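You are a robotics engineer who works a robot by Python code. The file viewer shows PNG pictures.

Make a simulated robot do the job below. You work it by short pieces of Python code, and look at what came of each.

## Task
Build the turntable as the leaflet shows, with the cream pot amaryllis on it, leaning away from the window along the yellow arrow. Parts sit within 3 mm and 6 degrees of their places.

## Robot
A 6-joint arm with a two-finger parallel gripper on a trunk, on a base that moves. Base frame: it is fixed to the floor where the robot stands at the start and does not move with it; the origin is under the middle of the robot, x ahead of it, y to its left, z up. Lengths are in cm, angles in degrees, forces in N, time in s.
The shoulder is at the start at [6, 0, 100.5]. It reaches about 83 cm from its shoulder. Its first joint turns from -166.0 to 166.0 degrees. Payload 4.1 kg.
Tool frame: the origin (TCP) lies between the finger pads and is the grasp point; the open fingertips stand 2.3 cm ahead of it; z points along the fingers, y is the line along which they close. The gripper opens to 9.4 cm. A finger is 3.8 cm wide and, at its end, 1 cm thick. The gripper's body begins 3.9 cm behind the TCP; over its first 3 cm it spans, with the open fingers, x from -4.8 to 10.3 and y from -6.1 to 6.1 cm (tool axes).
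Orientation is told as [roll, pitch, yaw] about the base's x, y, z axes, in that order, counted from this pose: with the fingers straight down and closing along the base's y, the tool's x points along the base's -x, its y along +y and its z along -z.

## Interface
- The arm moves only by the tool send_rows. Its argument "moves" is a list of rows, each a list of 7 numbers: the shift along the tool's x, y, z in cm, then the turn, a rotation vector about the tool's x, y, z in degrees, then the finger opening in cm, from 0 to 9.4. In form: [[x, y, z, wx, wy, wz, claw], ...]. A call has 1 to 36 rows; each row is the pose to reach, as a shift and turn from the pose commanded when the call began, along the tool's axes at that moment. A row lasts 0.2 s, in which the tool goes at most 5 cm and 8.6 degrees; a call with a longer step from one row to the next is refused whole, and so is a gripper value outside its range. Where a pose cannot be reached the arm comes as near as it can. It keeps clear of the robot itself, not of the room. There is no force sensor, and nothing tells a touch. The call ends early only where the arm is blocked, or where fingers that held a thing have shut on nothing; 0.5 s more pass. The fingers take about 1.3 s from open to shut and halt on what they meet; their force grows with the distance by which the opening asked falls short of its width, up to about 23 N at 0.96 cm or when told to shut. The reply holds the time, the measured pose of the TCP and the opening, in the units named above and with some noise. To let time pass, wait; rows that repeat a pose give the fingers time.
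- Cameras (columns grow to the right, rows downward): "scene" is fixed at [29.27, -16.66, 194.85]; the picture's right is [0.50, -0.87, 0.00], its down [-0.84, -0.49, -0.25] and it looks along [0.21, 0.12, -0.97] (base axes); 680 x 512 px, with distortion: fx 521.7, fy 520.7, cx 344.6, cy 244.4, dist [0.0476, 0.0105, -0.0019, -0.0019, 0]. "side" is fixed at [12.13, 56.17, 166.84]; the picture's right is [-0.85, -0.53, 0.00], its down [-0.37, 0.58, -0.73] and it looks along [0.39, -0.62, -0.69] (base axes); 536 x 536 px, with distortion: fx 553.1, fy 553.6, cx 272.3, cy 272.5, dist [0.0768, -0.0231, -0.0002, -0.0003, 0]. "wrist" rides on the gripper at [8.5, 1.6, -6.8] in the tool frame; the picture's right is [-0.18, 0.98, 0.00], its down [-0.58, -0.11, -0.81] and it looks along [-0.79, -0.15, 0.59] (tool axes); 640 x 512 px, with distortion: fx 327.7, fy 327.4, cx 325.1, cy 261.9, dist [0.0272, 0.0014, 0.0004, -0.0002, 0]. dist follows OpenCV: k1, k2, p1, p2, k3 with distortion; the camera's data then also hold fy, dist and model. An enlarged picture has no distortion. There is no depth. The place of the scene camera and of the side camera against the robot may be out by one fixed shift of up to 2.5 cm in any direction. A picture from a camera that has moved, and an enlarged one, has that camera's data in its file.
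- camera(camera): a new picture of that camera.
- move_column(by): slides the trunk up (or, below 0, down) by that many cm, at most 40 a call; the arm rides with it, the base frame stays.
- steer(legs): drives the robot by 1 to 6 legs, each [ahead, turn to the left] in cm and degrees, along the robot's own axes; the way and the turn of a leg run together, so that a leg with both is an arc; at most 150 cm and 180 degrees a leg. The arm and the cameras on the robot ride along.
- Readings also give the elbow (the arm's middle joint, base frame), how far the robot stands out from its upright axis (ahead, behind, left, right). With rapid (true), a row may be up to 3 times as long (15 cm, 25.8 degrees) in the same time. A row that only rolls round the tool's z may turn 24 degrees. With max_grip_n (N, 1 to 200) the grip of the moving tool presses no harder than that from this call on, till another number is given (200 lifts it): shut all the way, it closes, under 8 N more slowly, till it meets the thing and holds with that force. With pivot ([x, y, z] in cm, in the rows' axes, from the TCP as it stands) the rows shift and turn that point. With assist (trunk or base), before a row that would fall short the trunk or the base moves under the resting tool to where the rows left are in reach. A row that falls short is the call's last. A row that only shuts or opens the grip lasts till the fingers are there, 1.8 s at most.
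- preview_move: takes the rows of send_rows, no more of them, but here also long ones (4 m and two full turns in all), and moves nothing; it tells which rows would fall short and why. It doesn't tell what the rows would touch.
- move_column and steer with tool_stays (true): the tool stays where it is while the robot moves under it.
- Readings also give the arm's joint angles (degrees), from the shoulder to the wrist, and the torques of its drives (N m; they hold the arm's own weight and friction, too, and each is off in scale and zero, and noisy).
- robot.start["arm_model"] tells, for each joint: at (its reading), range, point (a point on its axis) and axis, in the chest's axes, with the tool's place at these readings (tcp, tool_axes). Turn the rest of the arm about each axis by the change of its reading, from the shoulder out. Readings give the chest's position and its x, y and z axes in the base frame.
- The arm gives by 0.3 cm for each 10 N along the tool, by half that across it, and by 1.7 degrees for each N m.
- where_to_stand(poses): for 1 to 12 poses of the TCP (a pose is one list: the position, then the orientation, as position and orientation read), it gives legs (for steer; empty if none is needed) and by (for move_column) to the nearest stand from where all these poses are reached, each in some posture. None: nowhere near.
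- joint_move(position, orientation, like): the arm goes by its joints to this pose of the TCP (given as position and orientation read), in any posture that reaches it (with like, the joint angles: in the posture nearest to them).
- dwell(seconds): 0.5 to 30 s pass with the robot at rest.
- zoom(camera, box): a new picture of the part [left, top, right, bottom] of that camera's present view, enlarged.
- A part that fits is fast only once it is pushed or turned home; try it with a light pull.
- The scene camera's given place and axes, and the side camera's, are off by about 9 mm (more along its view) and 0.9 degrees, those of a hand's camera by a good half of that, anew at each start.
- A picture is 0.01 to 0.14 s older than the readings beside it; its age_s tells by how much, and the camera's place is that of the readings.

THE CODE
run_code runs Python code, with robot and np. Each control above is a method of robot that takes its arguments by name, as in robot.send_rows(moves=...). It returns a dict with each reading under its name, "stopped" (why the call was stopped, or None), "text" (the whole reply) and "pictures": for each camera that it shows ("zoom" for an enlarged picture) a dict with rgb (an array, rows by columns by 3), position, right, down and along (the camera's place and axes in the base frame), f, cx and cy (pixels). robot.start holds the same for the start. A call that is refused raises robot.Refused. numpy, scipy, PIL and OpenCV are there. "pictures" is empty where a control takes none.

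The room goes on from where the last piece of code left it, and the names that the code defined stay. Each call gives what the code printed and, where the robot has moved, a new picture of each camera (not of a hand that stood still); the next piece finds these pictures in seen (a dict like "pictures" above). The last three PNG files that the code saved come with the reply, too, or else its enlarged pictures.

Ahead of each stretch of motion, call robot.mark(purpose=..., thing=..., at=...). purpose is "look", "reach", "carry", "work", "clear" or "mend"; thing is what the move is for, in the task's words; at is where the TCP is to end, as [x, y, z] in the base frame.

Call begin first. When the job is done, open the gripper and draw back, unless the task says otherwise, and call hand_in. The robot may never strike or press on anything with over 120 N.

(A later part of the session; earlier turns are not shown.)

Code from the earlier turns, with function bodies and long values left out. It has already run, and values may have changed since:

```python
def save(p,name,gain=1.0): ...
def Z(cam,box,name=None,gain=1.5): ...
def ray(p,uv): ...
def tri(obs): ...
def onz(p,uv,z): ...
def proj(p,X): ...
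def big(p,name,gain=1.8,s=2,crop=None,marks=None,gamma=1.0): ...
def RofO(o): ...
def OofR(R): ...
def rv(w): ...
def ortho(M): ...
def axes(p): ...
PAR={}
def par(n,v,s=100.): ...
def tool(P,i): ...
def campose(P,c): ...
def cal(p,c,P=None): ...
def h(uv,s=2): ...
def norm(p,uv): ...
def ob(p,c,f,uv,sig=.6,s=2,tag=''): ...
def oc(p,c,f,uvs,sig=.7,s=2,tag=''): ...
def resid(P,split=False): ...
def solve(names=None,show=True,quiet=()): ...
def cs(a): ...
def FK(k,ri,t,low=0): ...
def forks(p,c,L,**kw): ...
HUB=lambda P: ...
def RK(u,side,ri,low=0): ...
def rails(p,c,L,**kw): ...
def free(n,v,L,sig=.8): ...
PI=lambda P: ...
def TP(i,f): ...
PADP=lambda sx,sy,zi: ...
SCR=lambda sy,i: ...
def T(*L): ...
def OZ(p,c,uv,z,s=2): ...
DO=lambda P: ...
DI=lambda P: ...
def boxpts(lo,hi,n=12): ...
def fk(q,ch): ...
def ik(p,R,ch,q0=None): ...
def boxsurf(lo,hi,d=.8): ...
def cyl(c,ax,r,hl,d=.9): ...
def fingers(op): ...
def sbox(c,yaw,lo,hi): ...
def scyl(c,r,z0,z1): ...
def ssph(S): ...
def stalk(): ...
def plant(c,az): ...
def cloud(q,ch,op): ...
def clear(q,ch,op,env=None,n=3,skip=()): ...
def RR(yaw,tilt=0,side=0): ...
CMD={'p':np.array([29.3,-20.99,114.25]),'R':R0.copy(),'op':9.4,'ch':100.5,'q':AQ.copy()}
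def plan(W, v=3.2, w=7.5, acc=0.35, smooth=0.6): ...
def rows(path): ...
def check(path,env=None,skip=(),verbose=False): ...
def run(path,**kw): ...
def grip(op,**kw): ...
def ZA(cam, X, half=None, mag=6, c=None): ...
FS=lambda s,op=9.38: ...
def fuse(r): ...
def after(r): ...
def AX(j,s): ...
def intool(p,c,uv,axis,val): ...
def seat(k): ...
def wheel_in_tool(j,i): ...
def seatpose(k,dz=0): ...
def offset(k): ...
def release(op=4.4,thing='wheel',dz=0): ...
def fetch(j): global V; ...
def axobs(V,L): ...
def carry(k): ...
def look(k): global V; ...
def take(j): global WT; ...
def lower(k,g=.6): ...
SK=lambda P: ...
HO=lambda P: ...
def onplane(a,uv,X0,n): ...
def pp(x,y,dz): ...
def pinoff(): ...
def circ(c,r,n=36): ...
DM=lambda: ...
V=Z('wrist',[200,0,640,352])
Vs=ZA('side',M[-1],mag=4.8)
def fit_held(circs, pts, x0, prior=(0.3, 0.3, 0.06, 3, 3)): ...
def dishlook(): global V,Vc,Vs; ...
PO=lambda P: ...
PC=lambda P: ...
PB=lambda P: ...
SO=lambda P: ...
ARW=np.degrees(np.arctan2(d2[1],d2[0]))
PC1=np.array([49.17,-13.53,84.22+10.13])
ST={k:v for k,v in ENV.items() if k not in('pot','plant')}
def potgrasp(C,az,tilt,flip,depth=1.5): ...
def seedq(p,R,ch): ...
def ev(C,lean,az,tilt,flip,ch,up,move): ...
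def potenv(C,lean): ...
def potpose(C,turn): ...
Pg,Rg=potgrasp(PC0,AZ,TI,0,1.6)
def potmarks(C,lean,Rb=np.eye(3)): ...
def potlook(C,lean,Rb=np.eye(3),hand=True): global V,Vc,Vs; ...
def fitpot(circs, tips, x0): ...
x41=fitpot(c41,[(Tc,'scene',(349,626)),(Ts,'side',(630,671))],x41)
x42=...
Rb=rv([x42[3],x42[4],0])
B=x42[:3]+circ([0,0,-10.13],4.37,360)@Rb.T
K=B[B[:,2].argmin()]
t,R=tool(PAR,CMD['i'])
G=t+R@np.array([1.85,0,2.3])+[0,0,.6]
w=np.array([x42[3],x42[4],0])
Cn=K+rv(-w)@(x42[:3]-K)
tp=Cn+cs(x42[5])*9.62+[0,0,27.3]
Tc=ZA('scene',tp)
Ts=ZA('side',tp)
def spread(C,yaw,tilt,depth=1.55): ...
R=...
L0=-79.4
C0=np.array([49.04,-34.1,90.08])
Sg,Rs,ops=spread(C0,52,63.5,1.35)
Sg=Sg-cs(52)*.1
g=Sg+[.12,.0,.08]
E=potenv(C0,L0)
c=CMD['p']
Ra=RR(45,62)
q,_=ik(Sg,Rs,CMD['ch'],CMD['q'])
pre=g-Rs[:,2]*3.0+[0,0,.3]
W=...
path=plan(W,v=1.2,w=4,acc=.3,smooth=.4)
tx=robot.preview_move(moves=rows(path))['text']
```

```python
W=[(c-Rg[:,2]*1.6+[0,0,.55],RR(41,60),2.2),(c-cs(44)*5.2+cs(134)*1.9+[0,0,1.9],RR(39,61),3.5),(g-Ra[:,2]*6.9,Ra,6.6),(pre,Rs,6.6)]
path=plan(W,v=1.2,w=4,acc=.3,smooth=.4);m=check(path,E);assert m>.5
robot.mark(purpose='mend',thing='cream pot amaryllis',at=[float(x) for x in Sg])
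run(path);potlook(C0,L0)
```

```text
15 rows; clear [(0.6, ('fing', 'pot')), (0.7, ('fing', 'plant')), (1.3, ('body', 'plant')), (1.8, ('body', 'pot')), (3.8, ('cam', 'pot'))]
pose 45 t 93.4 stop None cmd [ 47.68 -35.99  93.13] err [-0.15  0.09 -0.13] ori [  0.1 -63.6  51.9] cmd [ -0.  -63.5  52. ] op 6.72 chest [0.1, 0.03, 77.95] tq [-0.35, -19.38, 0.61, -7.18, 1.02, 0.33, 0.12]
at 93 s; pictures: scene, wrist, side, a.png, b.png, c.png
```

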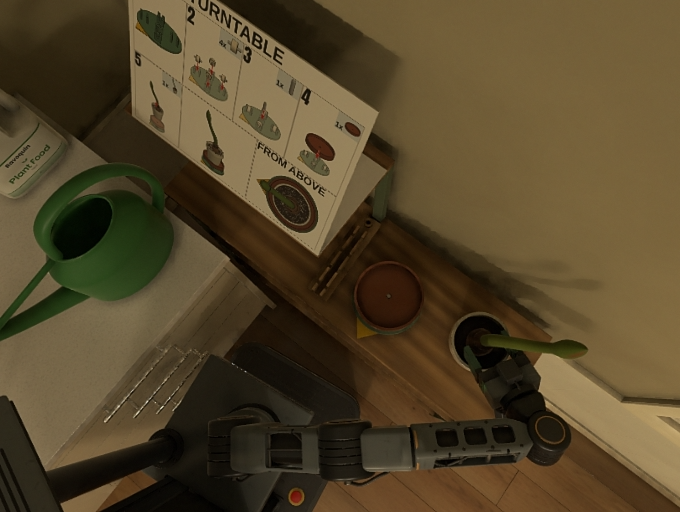

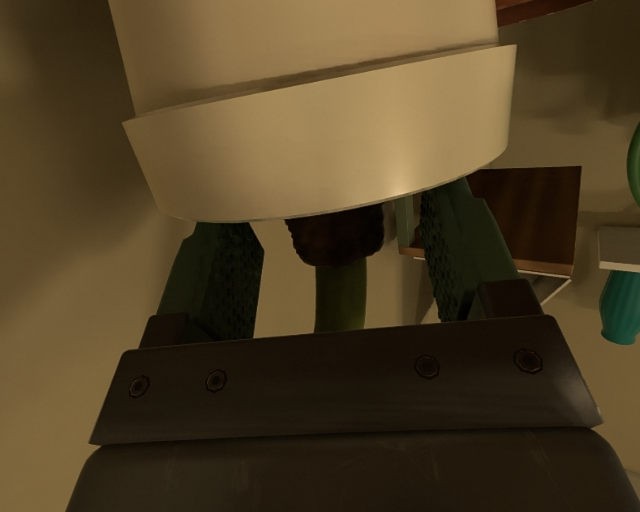

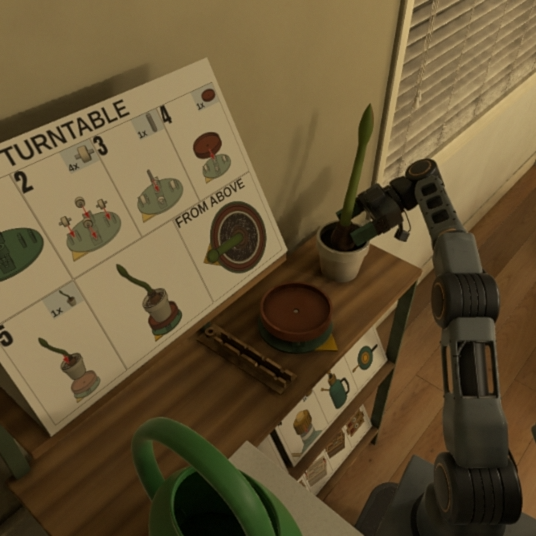

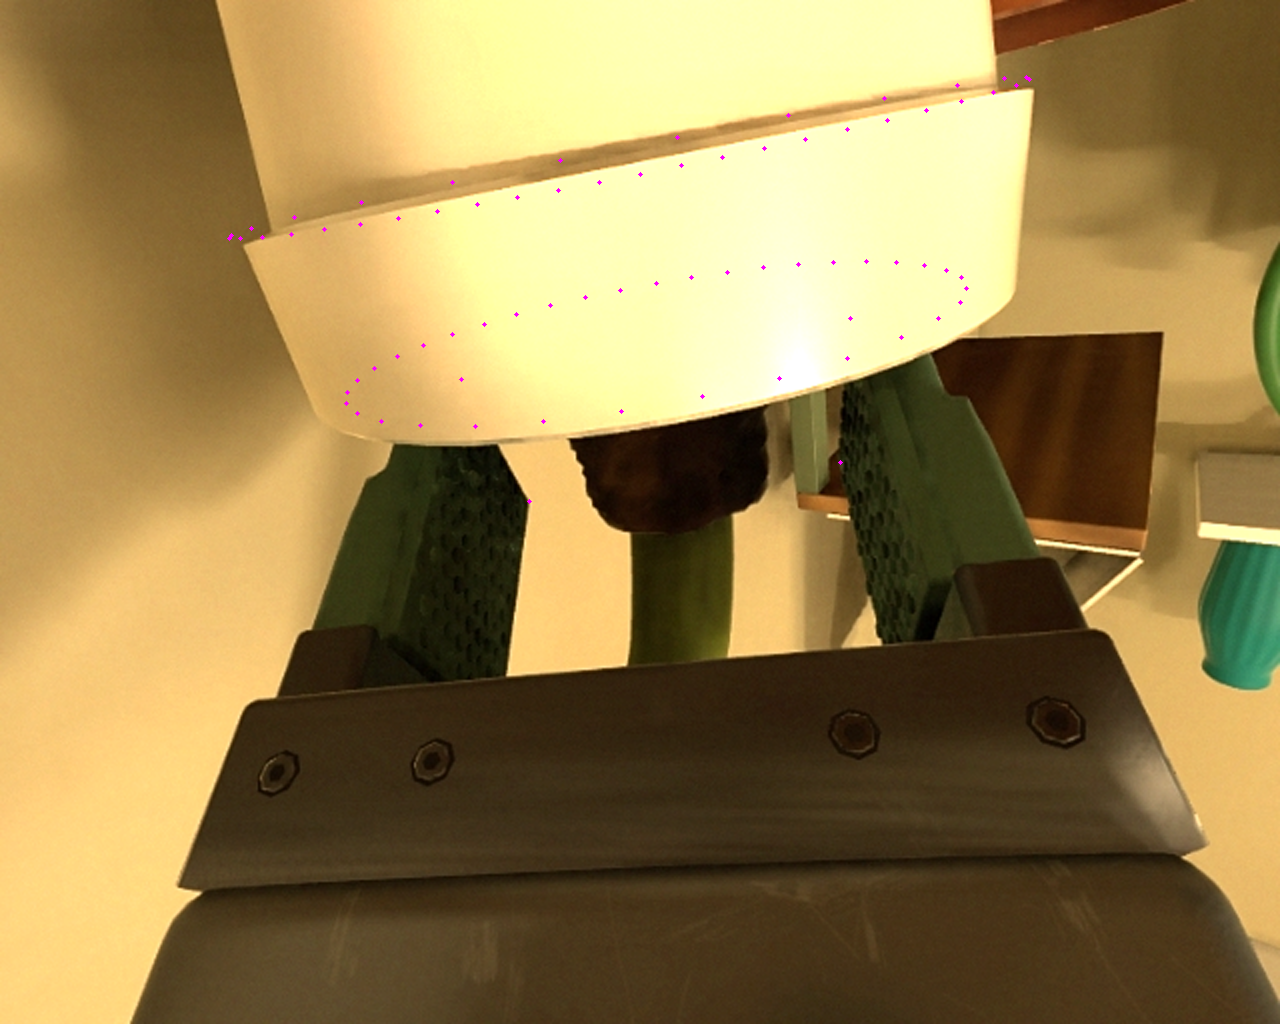

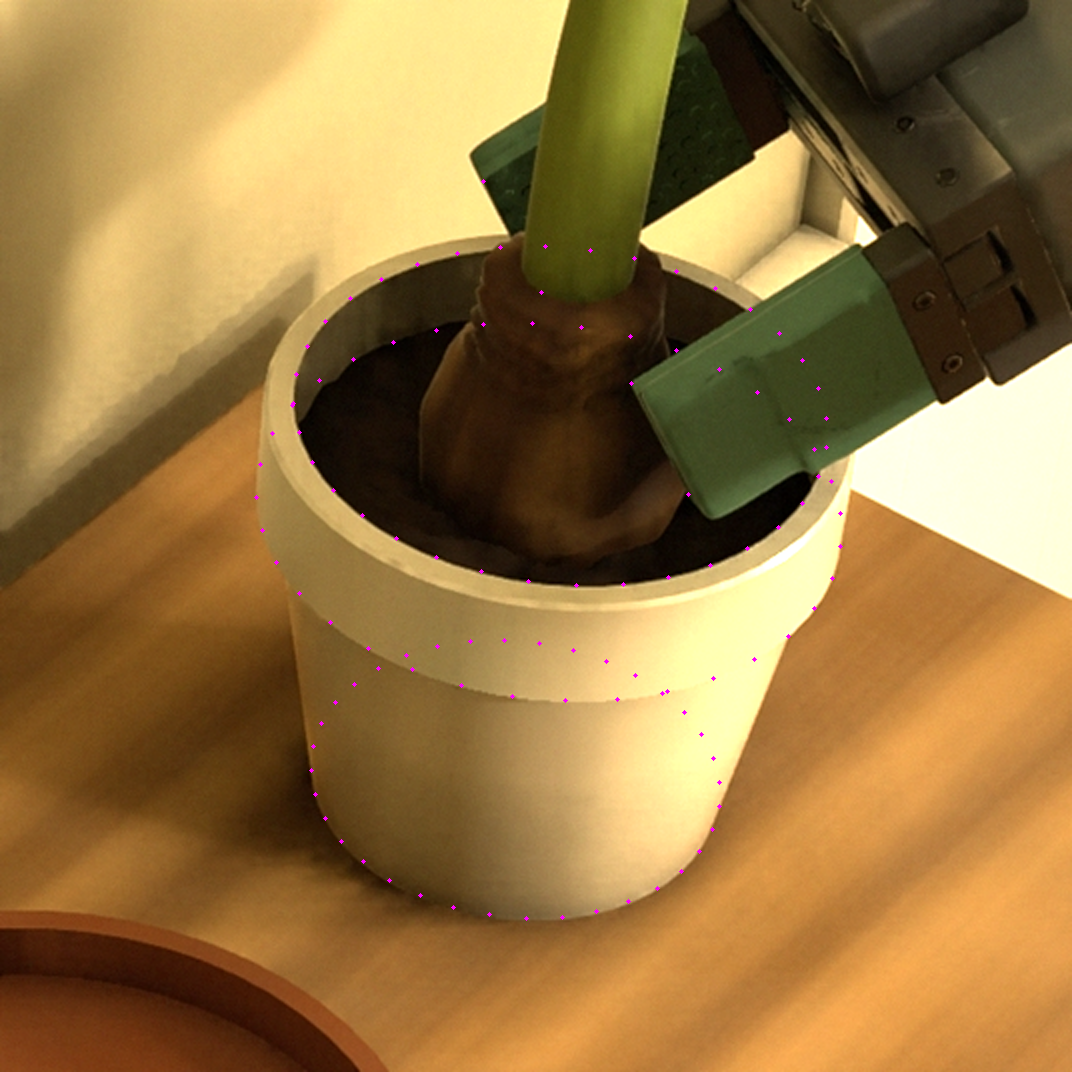

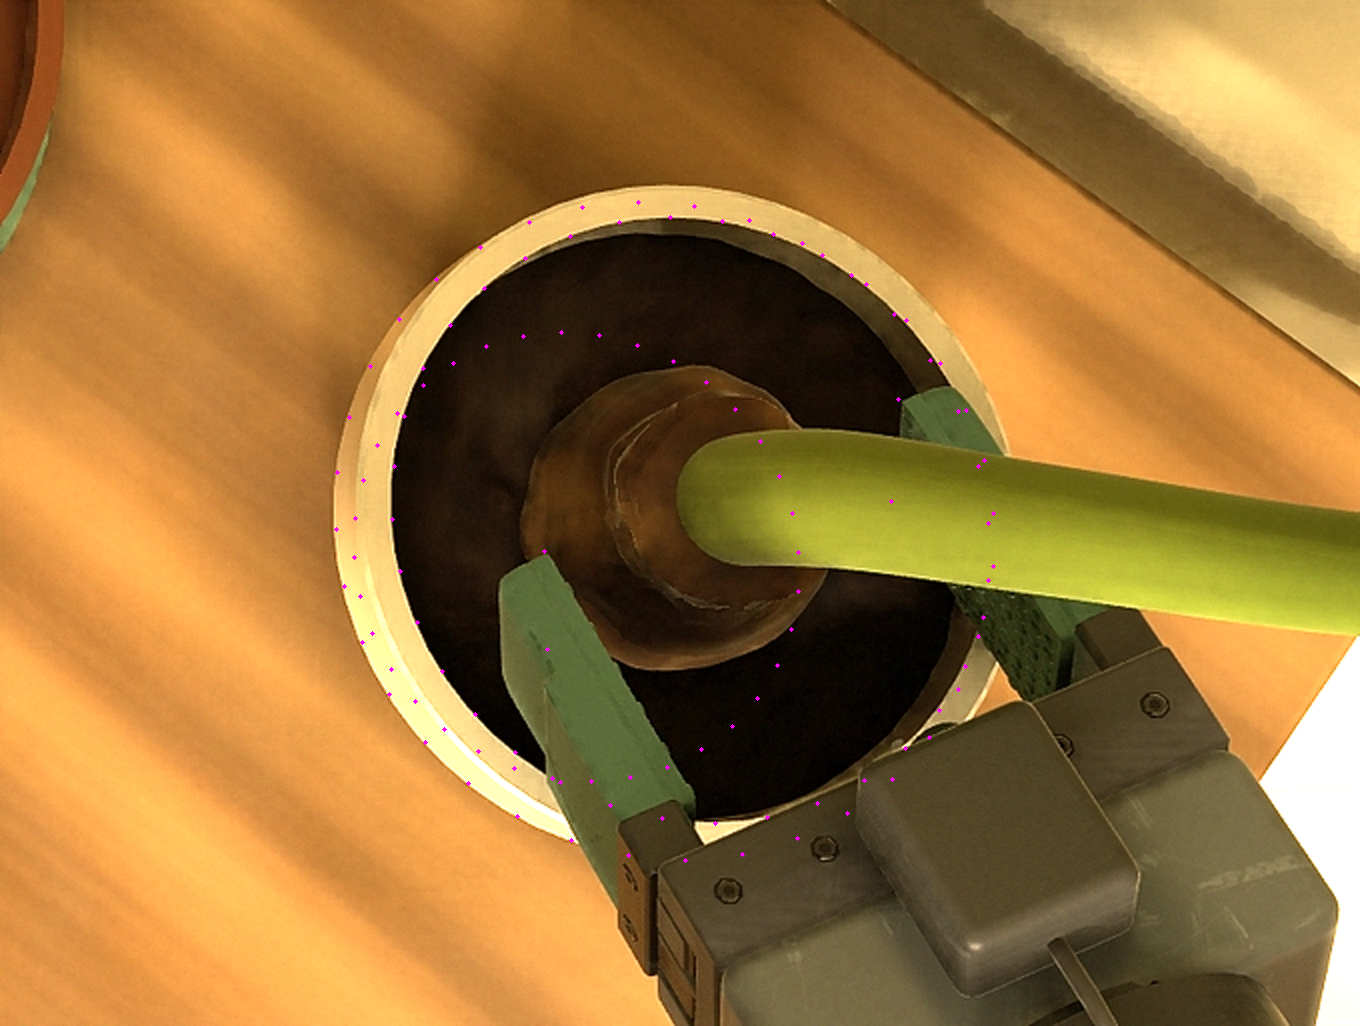

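```python
g=Sg+[.1,-.04,.1]
run(plan([(g,Rs,6.6)],v=.9,acc=.3))
r=run([(g,Rs,7.3),(g,Rs,8.0),(g,Rs,9.4)])
potlook(C0,L0)
```

```text
pose 46 t 95.2 stop None cmd [ 49.31 -33.92  91.51] err [-0.2   0.07 -0.07] ori [ -0.1 -63.5  52. ] cmd [ -0.  -63.5  52. ] op 6.72 chest [0.09, 0.03, 77.95] tq [-0.92, -18.54, 0.64, -8.2, 1.24, 0.26, 0.13]
pose 47 t 106.0 stop None cmd [ 49.31 -33.92  91.51] err [-0.18  0.07 -0.05] ori [  0.4 -63.7  51.5] cmd [  0.  -63.5  52. ] op 7.88 chest [0.09, 0.04, 77.95] tq [0.52, -17.96, 0.38, -7.25, 0.84, 0.34, 0.04]
at 107 s; pictures: scene, wrist, side, a.png, b.png, c.png
```

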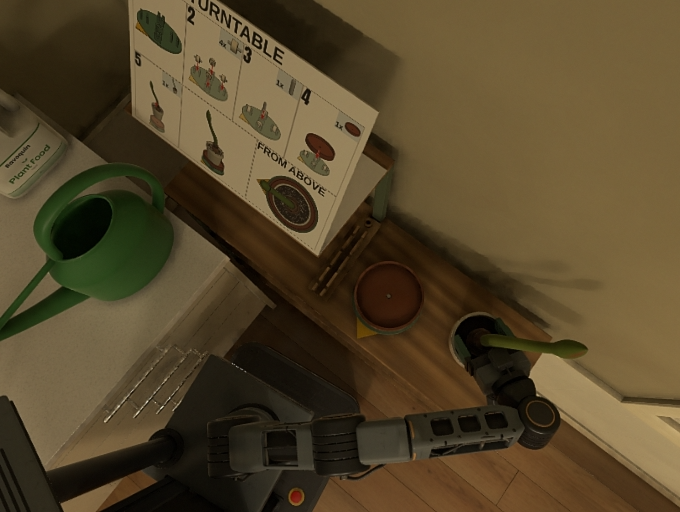

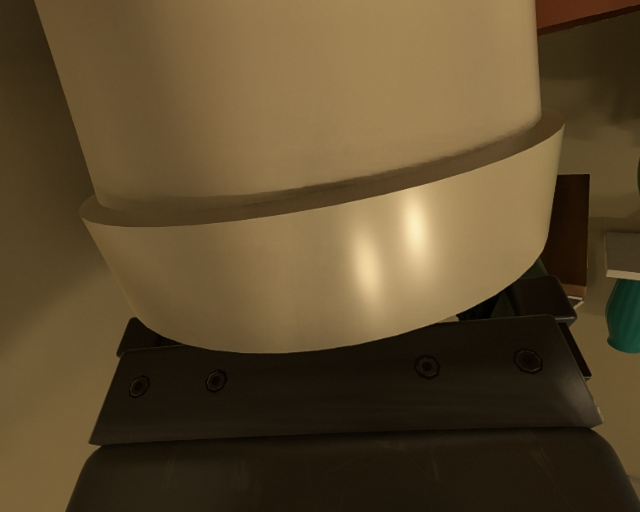

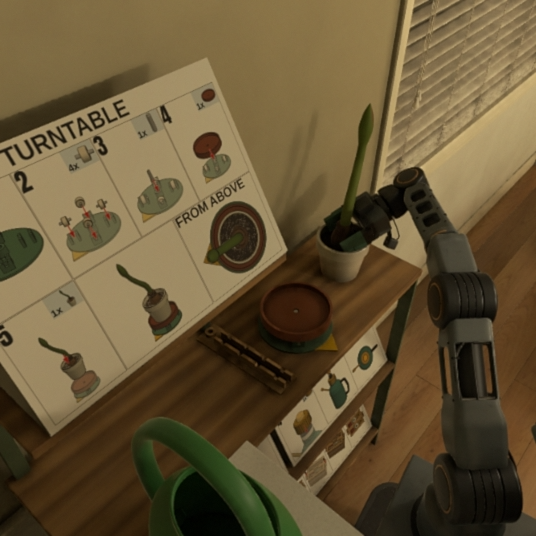

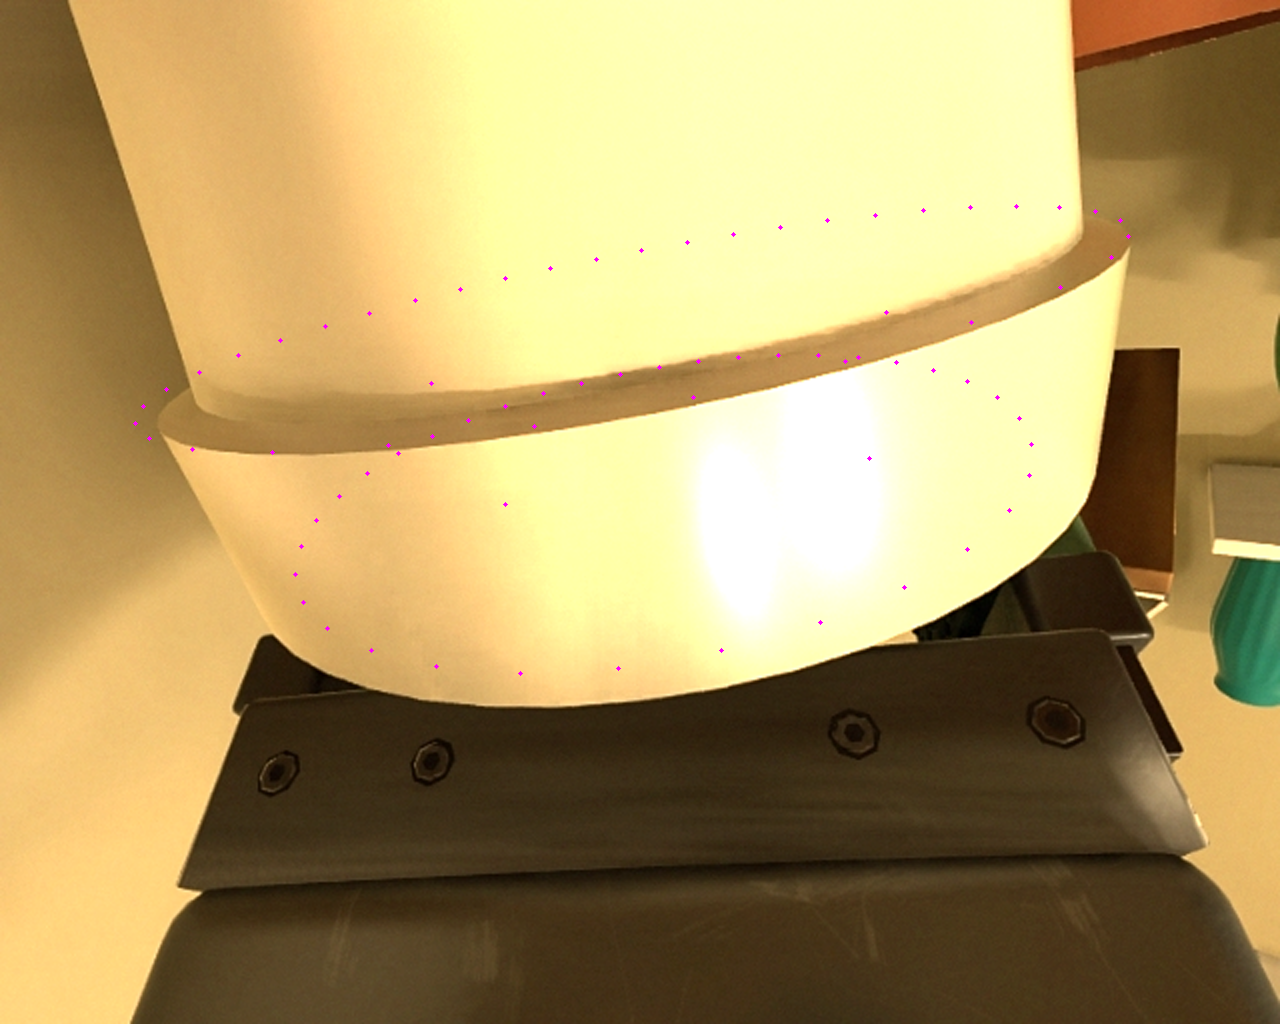

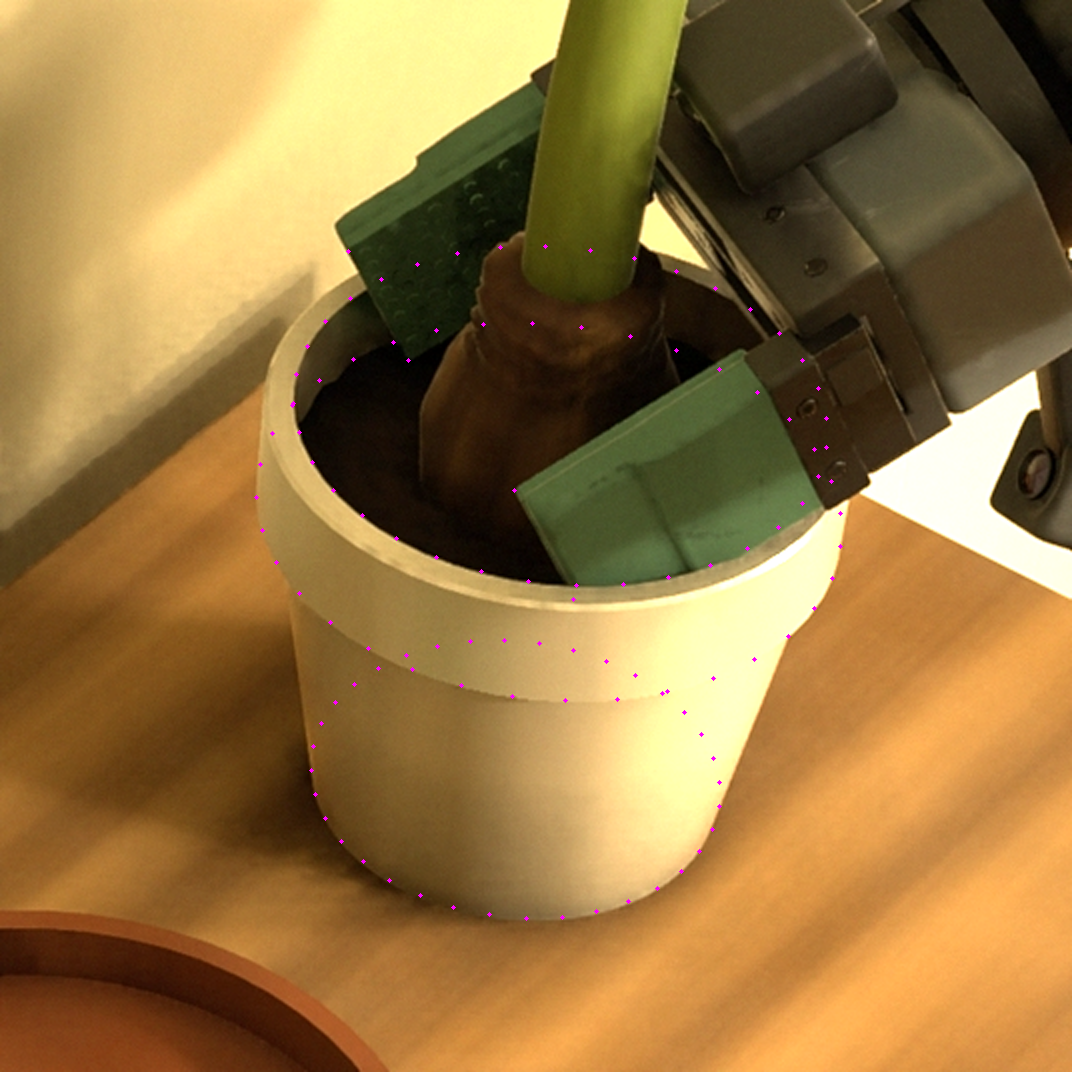

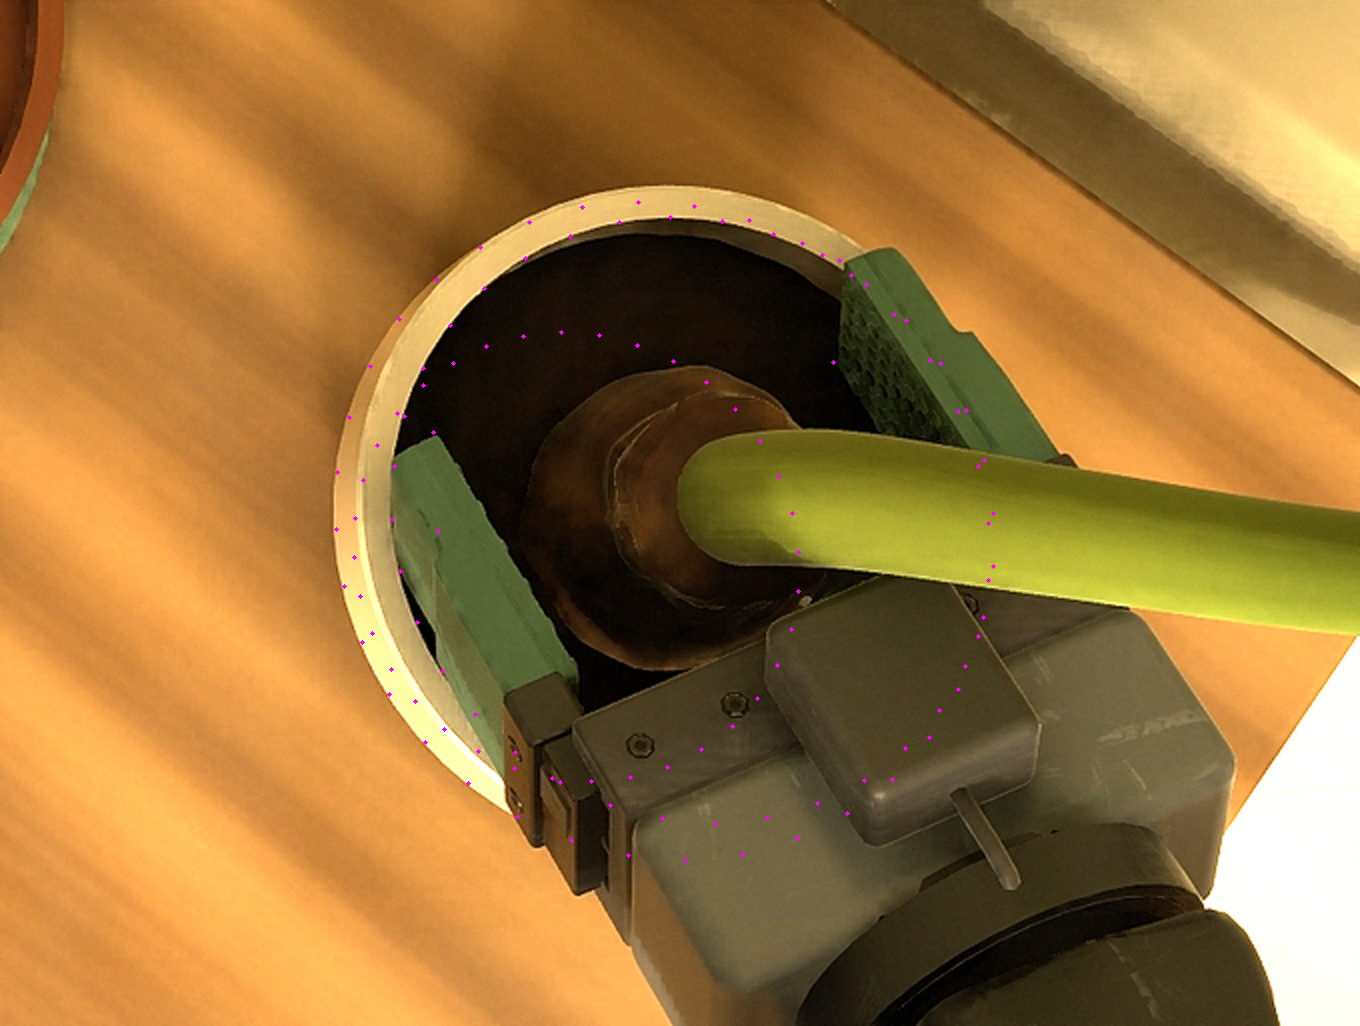

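```python
print(r['text']);V47=V
r=run(plan([(CMD['p']+[0,0,1.3],Rs,9.4)],v=.5,acc=.35));print(r['text'])
potlook(C0+[0,0,1.1],L0)
```

```text
time: 106.0
position: [49.17, -33.74, 91.49]
orientation: [0.4, -63.7, 51.5]
opening: 7.88
joint angles: [54.3, 41.0, 0.0, 54.9, 61.6, 101.8, -102.5]
joint torques: [0.52, -17.96, 0.38, -7.25, 0.84, 0.34, 0.04]
elbow: [19.4, -18.53, 99.28]
joints allow a turn about the tool's z of: [270.0, -70.0]
trunk travel left (down, up): [-21.0, 38.0]
robot x, y, heading: [0.33, -0.13, 0.2]
stands out: [54.8, 25.5, 26.8, 52.3]
chest position: [0.09, 0.04, 77.95]
chest axes: [[1.0, 0.0, 0.0], [0.0, 1.0, 0.0], [0.0, 0.0, 1.0]]
pose 48 t 110.7 stop None cmd [ 49.31 -33.92  92.81] err [-0.18  0.04 -0.28] ori [  0.6 -63.8  51.4] cmd [ -0.  -63.5  52. ] op 7.89 chest [0.12, 0.01, 77.95] tq [0.4, -22.37, 0.51, -9.64, 2.26, 0.46, 0.03]
time: 110.7
position: [49.15, -33.87, 92.62]
orientation: [0.6, -63.8, 51.4]
opening: 7.89
joint angles: [54.3, 41.1, 0.0, 53.0, 62.0, 102.7, -100.8]
joint torques: [0.4, -22.37, 0.51, -9.64, 2.26, 0.46, 0.03]
elbow: [19.53, -19.13, 99.11]
joints allow a turn about the tool's z of: [270.0, -70.0]
trunk travel left (down, up): [-21.0, 38.0]
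robot x, y, heading: [0.33, -0.13, 0.2]
stands out: [54.8, 25.5, 26.8, 52.3]
chest position: [0.12, 0.01, 77.95]
chest axes: [[1.0, 0.0, -0.0004], [0.0, 1.0, 0.0004], [0.0004, -0.0004, 1.0]]
at 112 s; pictures: scene, wrist, side, a.png, b.png, c.png
```

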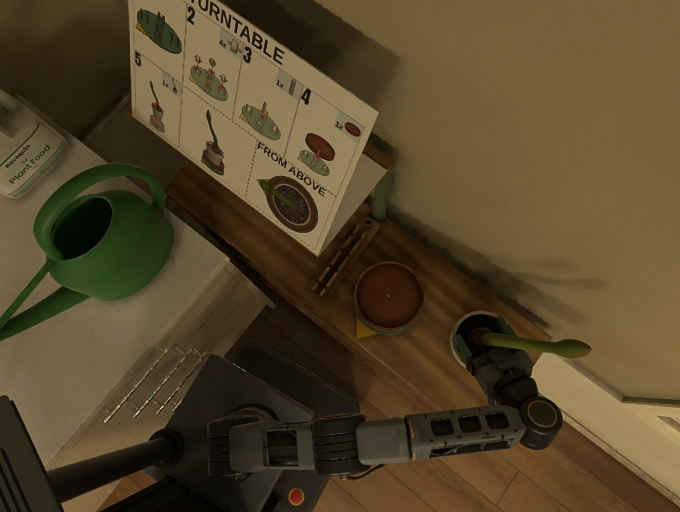

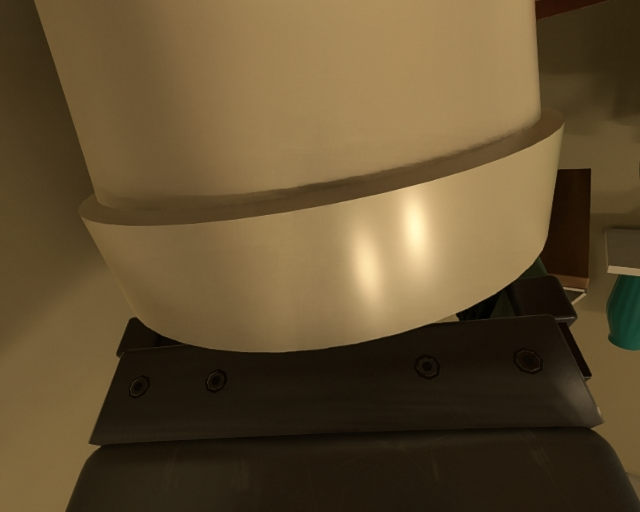

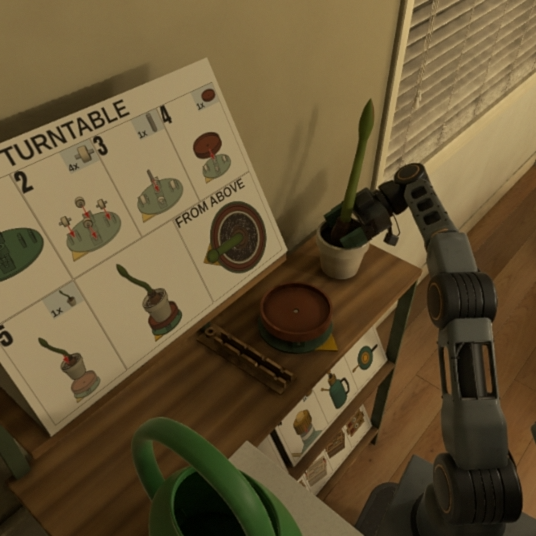

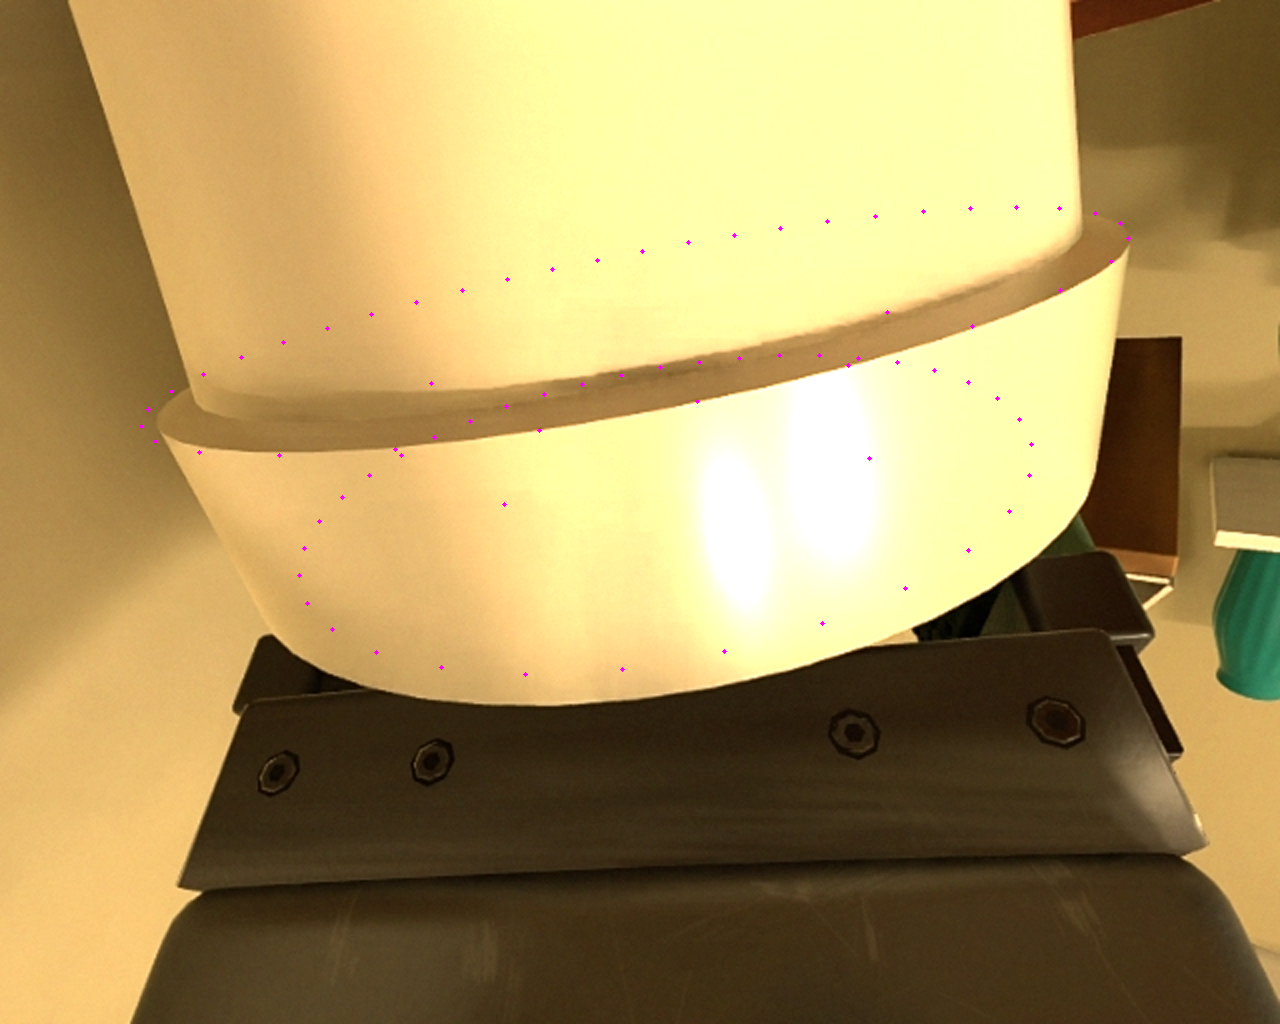

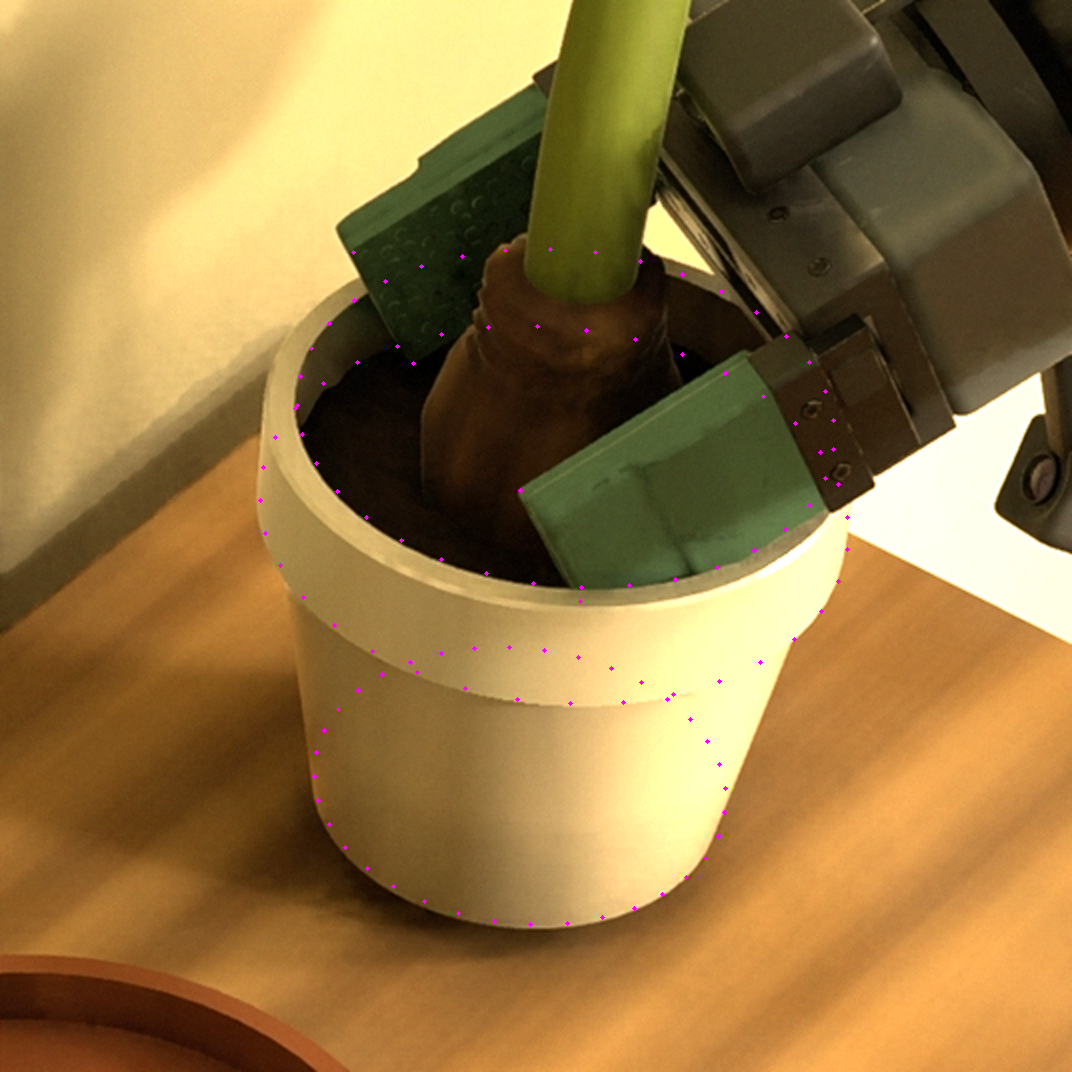

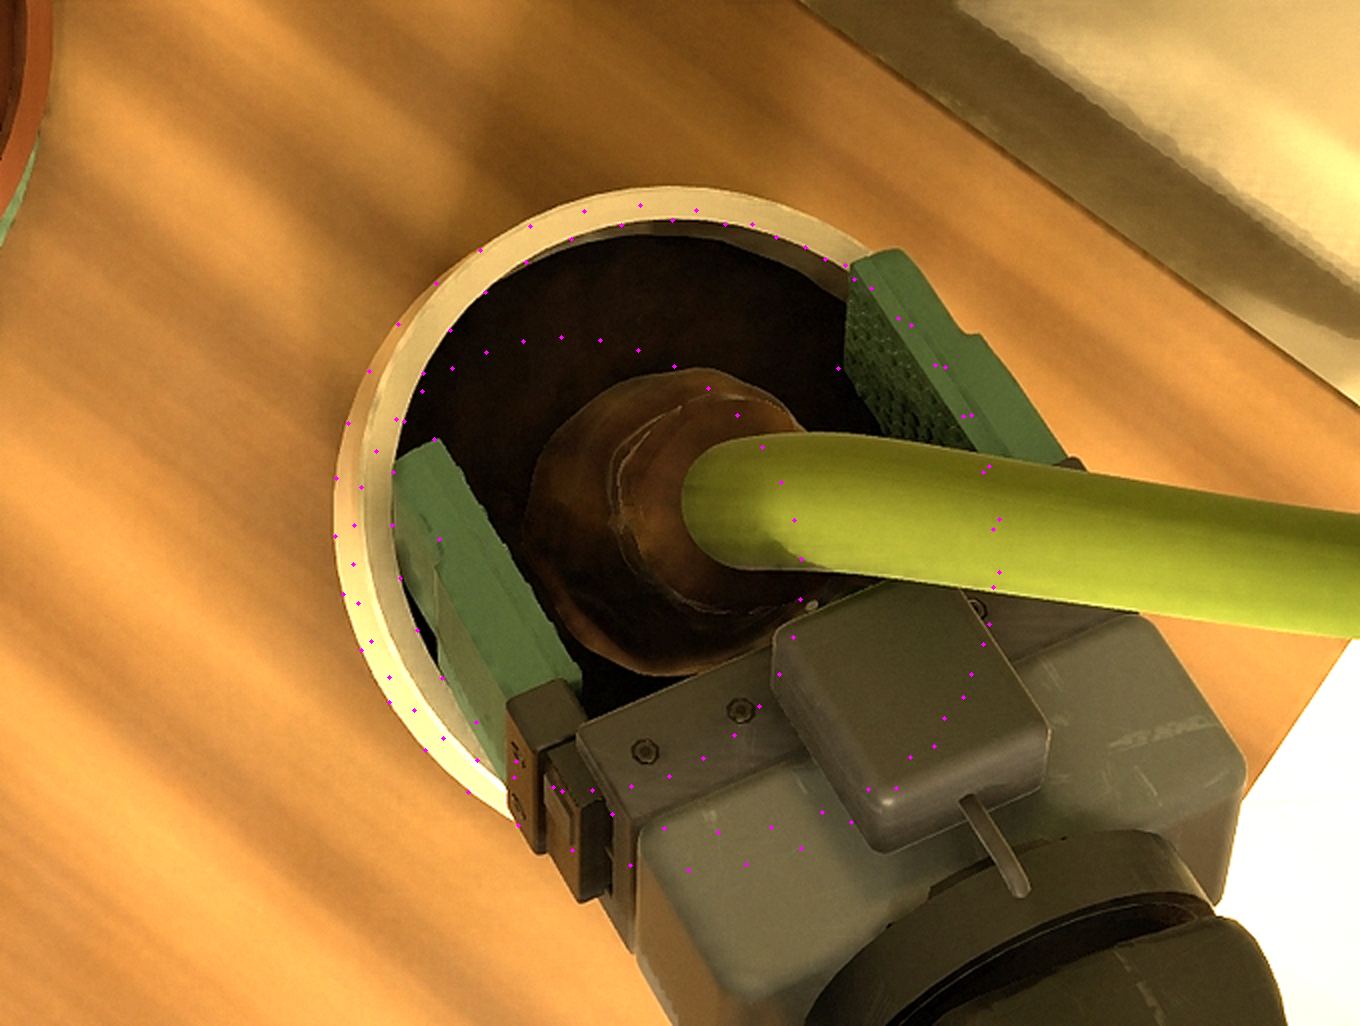

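```python
from scipy.interpolate import PchipInterpolator as PC_
V48=V
x48=fitpot([(Vc,'scene',5.4,0,[(670,220),(480,291),(820,254),(405,420)]),(Vs,'side',5.4,0,[(296,410),(400,541),(560,588),(380,283)]),(Vs,'side',4.37,-10.13,[(540,929),(370,868),(690,877)]),(Vs,'side',6,-2.52,[(570,706)])],[(seen['scene'],'scene',(1181,700)),(seen['side'],'side',(743,199))],np.r_[C0,0,0,L0])
Ca=x48[:3].copy();TN=ARW-360-L0;offs=CMD['p']-Ca;Rs0=CMD['R'].copy();print(TN,offs)
zc=85.4+.75+10.13
kn=[0,.14,.3,.5,.75,.88,1]
fr=PC_(kn,[0,.06,.27,.6,.93,1,1]);zz=PC_(kn,[Ca[2],Ca[2]+3.2,zc,zc,zc-.05,PC1[2]+1.0,PC1[2]+.55]);tu=PC_(kn,[0,.08,.25,.5,.78,.9,1])
def cp(s):
    C=Ca+(PC1-Ca)*fr(s);C[2]=zz(s);Rz=rv([0,0,TN*float(tu(s))]);return C,C+Rz@offs,Rz@Rs0
ss=np.linspace(0,1,101);q=CMD['q'];QQ=[];PP=[]
for s in ss: C,p,R=cp(s);q,e=ik(p,R,CMD['ch'],q);QQ.append(q);PP.append(p)
QQ=np.array(QQ);cost=np.sqrt((np.abs(np.diff(QQ,axis=0)).max(1)/9)**2+(np.linalg.norm(np.diff(PP,axis=0),axis=1)/1.6)**2);U=np.r_[0,np.cumsum(cost)]
n=34;vv=np.minimum(1,np.minimum(np.arange(n)+.5,n-np.arange(n)-.5)/4);sr=np.interp(np.cumsum(vv)/vv.sum()*U[-1],U,ss)
path=[];q=CMD['q']
for s in sr:
    C,p,R=cp(s);q,e=ik(p,R,CMD['ch'],q);path.append((p,R,9.4));L=L0+TN*float(tu(s));S_=plant(C,L)
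    print(C.round(1),'foot',round(C[2]-10.13,1),'d',np.hypot(*(C-PC1)[:2]).round(1),q.round(0),clear(q,CMD['ch'],7.9,potenv(C,L),2,skip=[(a,b) for a in('fing','body','cam') for b in('pot','plant')]),min((ST[k](S_[:,:3])-S_[:,3]).min().round(1) for k in('shelf','leaflet','wall')))
print(robot.preview_move(moves=rows(path))['text'])
```

```text
pot [ 49.07 -34.09  91.12  -0.43   0.38 -81.75] rms 1.53 tilt 0.6 toward 48.0 foot centre [ 49.   -34.17  80.99] lowest 80.95
-108.95857823424899 [0.24626498 0.17485517 1.69016602]
[ 49.1 -34.1  91.3] foot 81.2 d 20.6 [  54.   41.    0.   51.   62.  103. -100.] [(5.6, 'cam', 'table'), (7.1, 'fing', 'wall')] 8.9
[ 49.1 -34.   91.9] foot 81.8 d 20.5 [ 54.  41.   0.  52.  62. 102. -99.] [(6.2, 'cam', 'table'), (7.1, 'fing', 'wall')] 9.0
[ 49.1 -33.7  92.9] foot 82.7 d 20.2 [ 54.  38.   0.  54.  63. 100. -98.] [(7.2, 'cam', 'table'), (7.2, 'fing', 'wall')] 9.4
[ 49.1 -33.1  94. ] foot 83.9 d 19.6 [ 54.  35.   0.  58.  63.  97. -96.] [(7.3, 'fing', 'wall'), (7.6, 'wr', 'plant')] 10.0
[ 49.1 -32.2  94.9] foot 84.8 d 18.7 [ 54.  30.   0.  64.  63.  91. -95.] [(7.4, 'fing', 'wall'), (7.6, 'wr', 'plant')] 10.6
[ 49.1 -31.1  95.6] foot 85.5 d 17.6 [ 53.  25.   0.  70.  64.  86. -94.] [(7.6, 'wr', 'plant'), (7.7, 'fing', 'wall')] 10.8
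[ 49.1 -29.9  96.1] foot 85.9 d 16.3 [ 52.  20.   0.  77.  64.  80. -93.] [(7.6, 'wr', 'plant'), (8.0, 'fing', 'wall')] 10.9
[ 49.1 -28.6  96.3] foot 86.1 d 15.1 [ 51.  15.   0.  83.  65.  74. -91.] [(7.6, 'wr', 'plant'), (8.4, 'fing', 'wall')] 11.1
[ 49.1 -27.4  96.3] foot 86.2 d 13.8 [ 49.  11.   0.  88.  65.  67. -89.] [(7.6, 'wr', 'plant'), (8.8, 'fing', 'wall')] 11.3
[ 49.1 -26.1  96.3] foot 86.2 d 12.6 [ 47.   7.   0.  93.  65.  60. -87.] [(7.7, 'wr', 'plant'), (9.2, 'fing', 'wall')] 11.4
[ 49.1 -24.9  96.3] foot 86.2 d 11.3 [ 45.   3.   0.  98.  65.  54. -85.] [(7.7, 'wr', 'plant'), (8.4, 'cam', 'dish')] 11.6
[ 49.1 -23.6  96.3] foot 86.2 d 10.1 [ 42.   0.   0. 102.  65.  47. -81.] [(7.3, 'cam', 'dish'), (7.7, 'wr', 'plant')] 11.8
[ 49.1 -22.5  96.3] foot 86.2 d 8.9 [ 39.  -3.   0. 105.  63.  40. -77.] [(6.4, 'cam', 'dish'), (7.8, 'wr', 'plant')] 11.9
[ 49.1 -21.3  96.3] foot 86.1 d 7.8 [ 36.  -6.   0. 108.  60.  33. -70.] [(5.8, 'cam', 'dish'), (7.9, 'wr', 'plant')] 12.1
[ 49.1 -20.3  96.3] foot 86.1 d 6.8 [ 33.  -8.   0. 110.  54.  27. -63.] [(5.4, 'cam', 'dish'), (8.1, 'wr', 'plant')] 12.2
[ 49.1 -19.5  96.3] foot 86.1 d 6.0 [ 31.  -9.   0. 111.  48.  23. -54.] [(5.3, 'cam', 'dish'), (8.3, 'wr', 'plant')] 12.3
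[ 49.1 -18.9  96.3] foot 86.1 d 5.4 [ 28. -10.   0. 112.  41.  20. -45.] [(5.2, 'cam', 'dish'), (8.7, 'wr', 'plant')] 12.4
[ 49.1 -18.4  96.3] foot 86.1 d 4.9 [ 27. -11.   0. 113.  33.  18. -36.] [(5.2, 'cam', 'dish'), (9.1, 'wr', 'plant')] 12.5
[ 49.1 -18.   96.3] foot 86.1 d 4.5 [ 25. -11.   0. 113.  24.  16. -27.] [(5.2, 'cam', 'dish'), (9.4, 'wr', 'plant')] 12.5
[ 49.1 -17.7  96.3] foot 86.1 d 4.1 [ 24. -11.   0. 113.  16.  15. -18.] [(5.2, 'cam', 'dish'), (9.4, 'wr', 'plant')] 12.6
[ 49.2 -17.4  96.3] foot 86.1 d 3.8 [ 23. -12.   0. 114.   8.  15.  -8.] [(5.2, 'cam', 'dish'), (9.4, 'wr', 'plant')] 12.6
[ 49.2 -17.1  96.3] foot 86.1 d 3.5 [ 22. -12.   0. 114.  -1.  15.   1.] [(5.2, 'cam', 'dish'), (9.1, 'wr', 'plant')] 12.7
[ 49.2 -16.8  96.3] foot 86.1 d 3.2 [ 20. -12.   0. 114. -10.  15.  11.] [(5.2, 'cam', 'dish'), (8.6, 'wr', 'plant')] 12.7
[ 49.2 -16.5  96.3] foot 86.1 d 3.0 [ 19. -12.   0. 114. -18.  15.  20.] [(5.2, 'cam', 'dish'), (8.2, 'wr', 'plant')] 12.7
[ 49.2 -16.2  96.3] foot 86.1 d 2.6 [ 18. -12.   0. 114. -27.  17.  29.] [(5.2, 'cam', 'dish'), (8.0, 'wr', 'plant')] 12.8
[ 49.2 -15.8  96.2] foot 86.1 d 2.3 [ 16. -12.   0. 114. -35.  18.  39.] [(5.2, 'cam', 'dish'), (7.8, 'wr', 'plant')] 12.8
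[ 49.2 -15.4  96.2] foot 86.1 d 1.9 [ 15. -12.   0. 114. -43.  21.  48.] [(5.2, 'cam', 'dish'), (7.7, 'wr', 'plant')] 12.9
[ 49.2 -15.   96.2] foot 86.1 d 1.4 [ 12. -12.   0. 114. -50.  24.  57.] [(5.3, 'cam', 'dish'), (7.3, 'body', 'shelf')] 12.9
[ 49.2 -14.4  96.1] foot 86.0 d 0.9 [ 10. -11.   0. 114. -57.  29.  66.] [(5.2, 'cam', 'dish'), (6.3, 'body', 'shelf')] 12.9
[ 49.2 -13.8  95.7] foot 85.6 d 0.3 [  6. -10.   0. 113. -62.  36.  75.] [(4.6, 'wr', 'shelf'), (5.0, 'cam', 'dish')] 12.1
[ 49.2 -13.5  95.3] foot 85.1 d 0.0 [  4.  -8.   0. 112. -66.  43.  82.] [(2.8, 'wr', 'shelf'), (4.1, 'wr', 'leaflet')] 11.5
[ 49.2 -13.5  95. ] foot 84.9 d 0.0 [  2.  -6.   0. 111. -67.  49.  86.] [(2.0, 'wr', 'shelf'), (3.7, 'wr', 'leaflet')] 11.0
[ 49.2 -13.5  94.9] foot 84.8 d 0.0 [  1.  -5.   0. 109. -67.  52.  88.] [(1.8, 'wr', 'shelf'), (3.5, 'wr', 'leaflet')] 10.6
[ 49.2 -13.5  94.9] foot 84.8 d 0.0 [  1.  -5.   0. 109. -67.  53.  89.] [(1.7, 'wr', 'shelf'), (3.5, 'wr', 'leaflet')] 10.4
every row is in reach
at 114 s; pictures: scene, wrist, side
```

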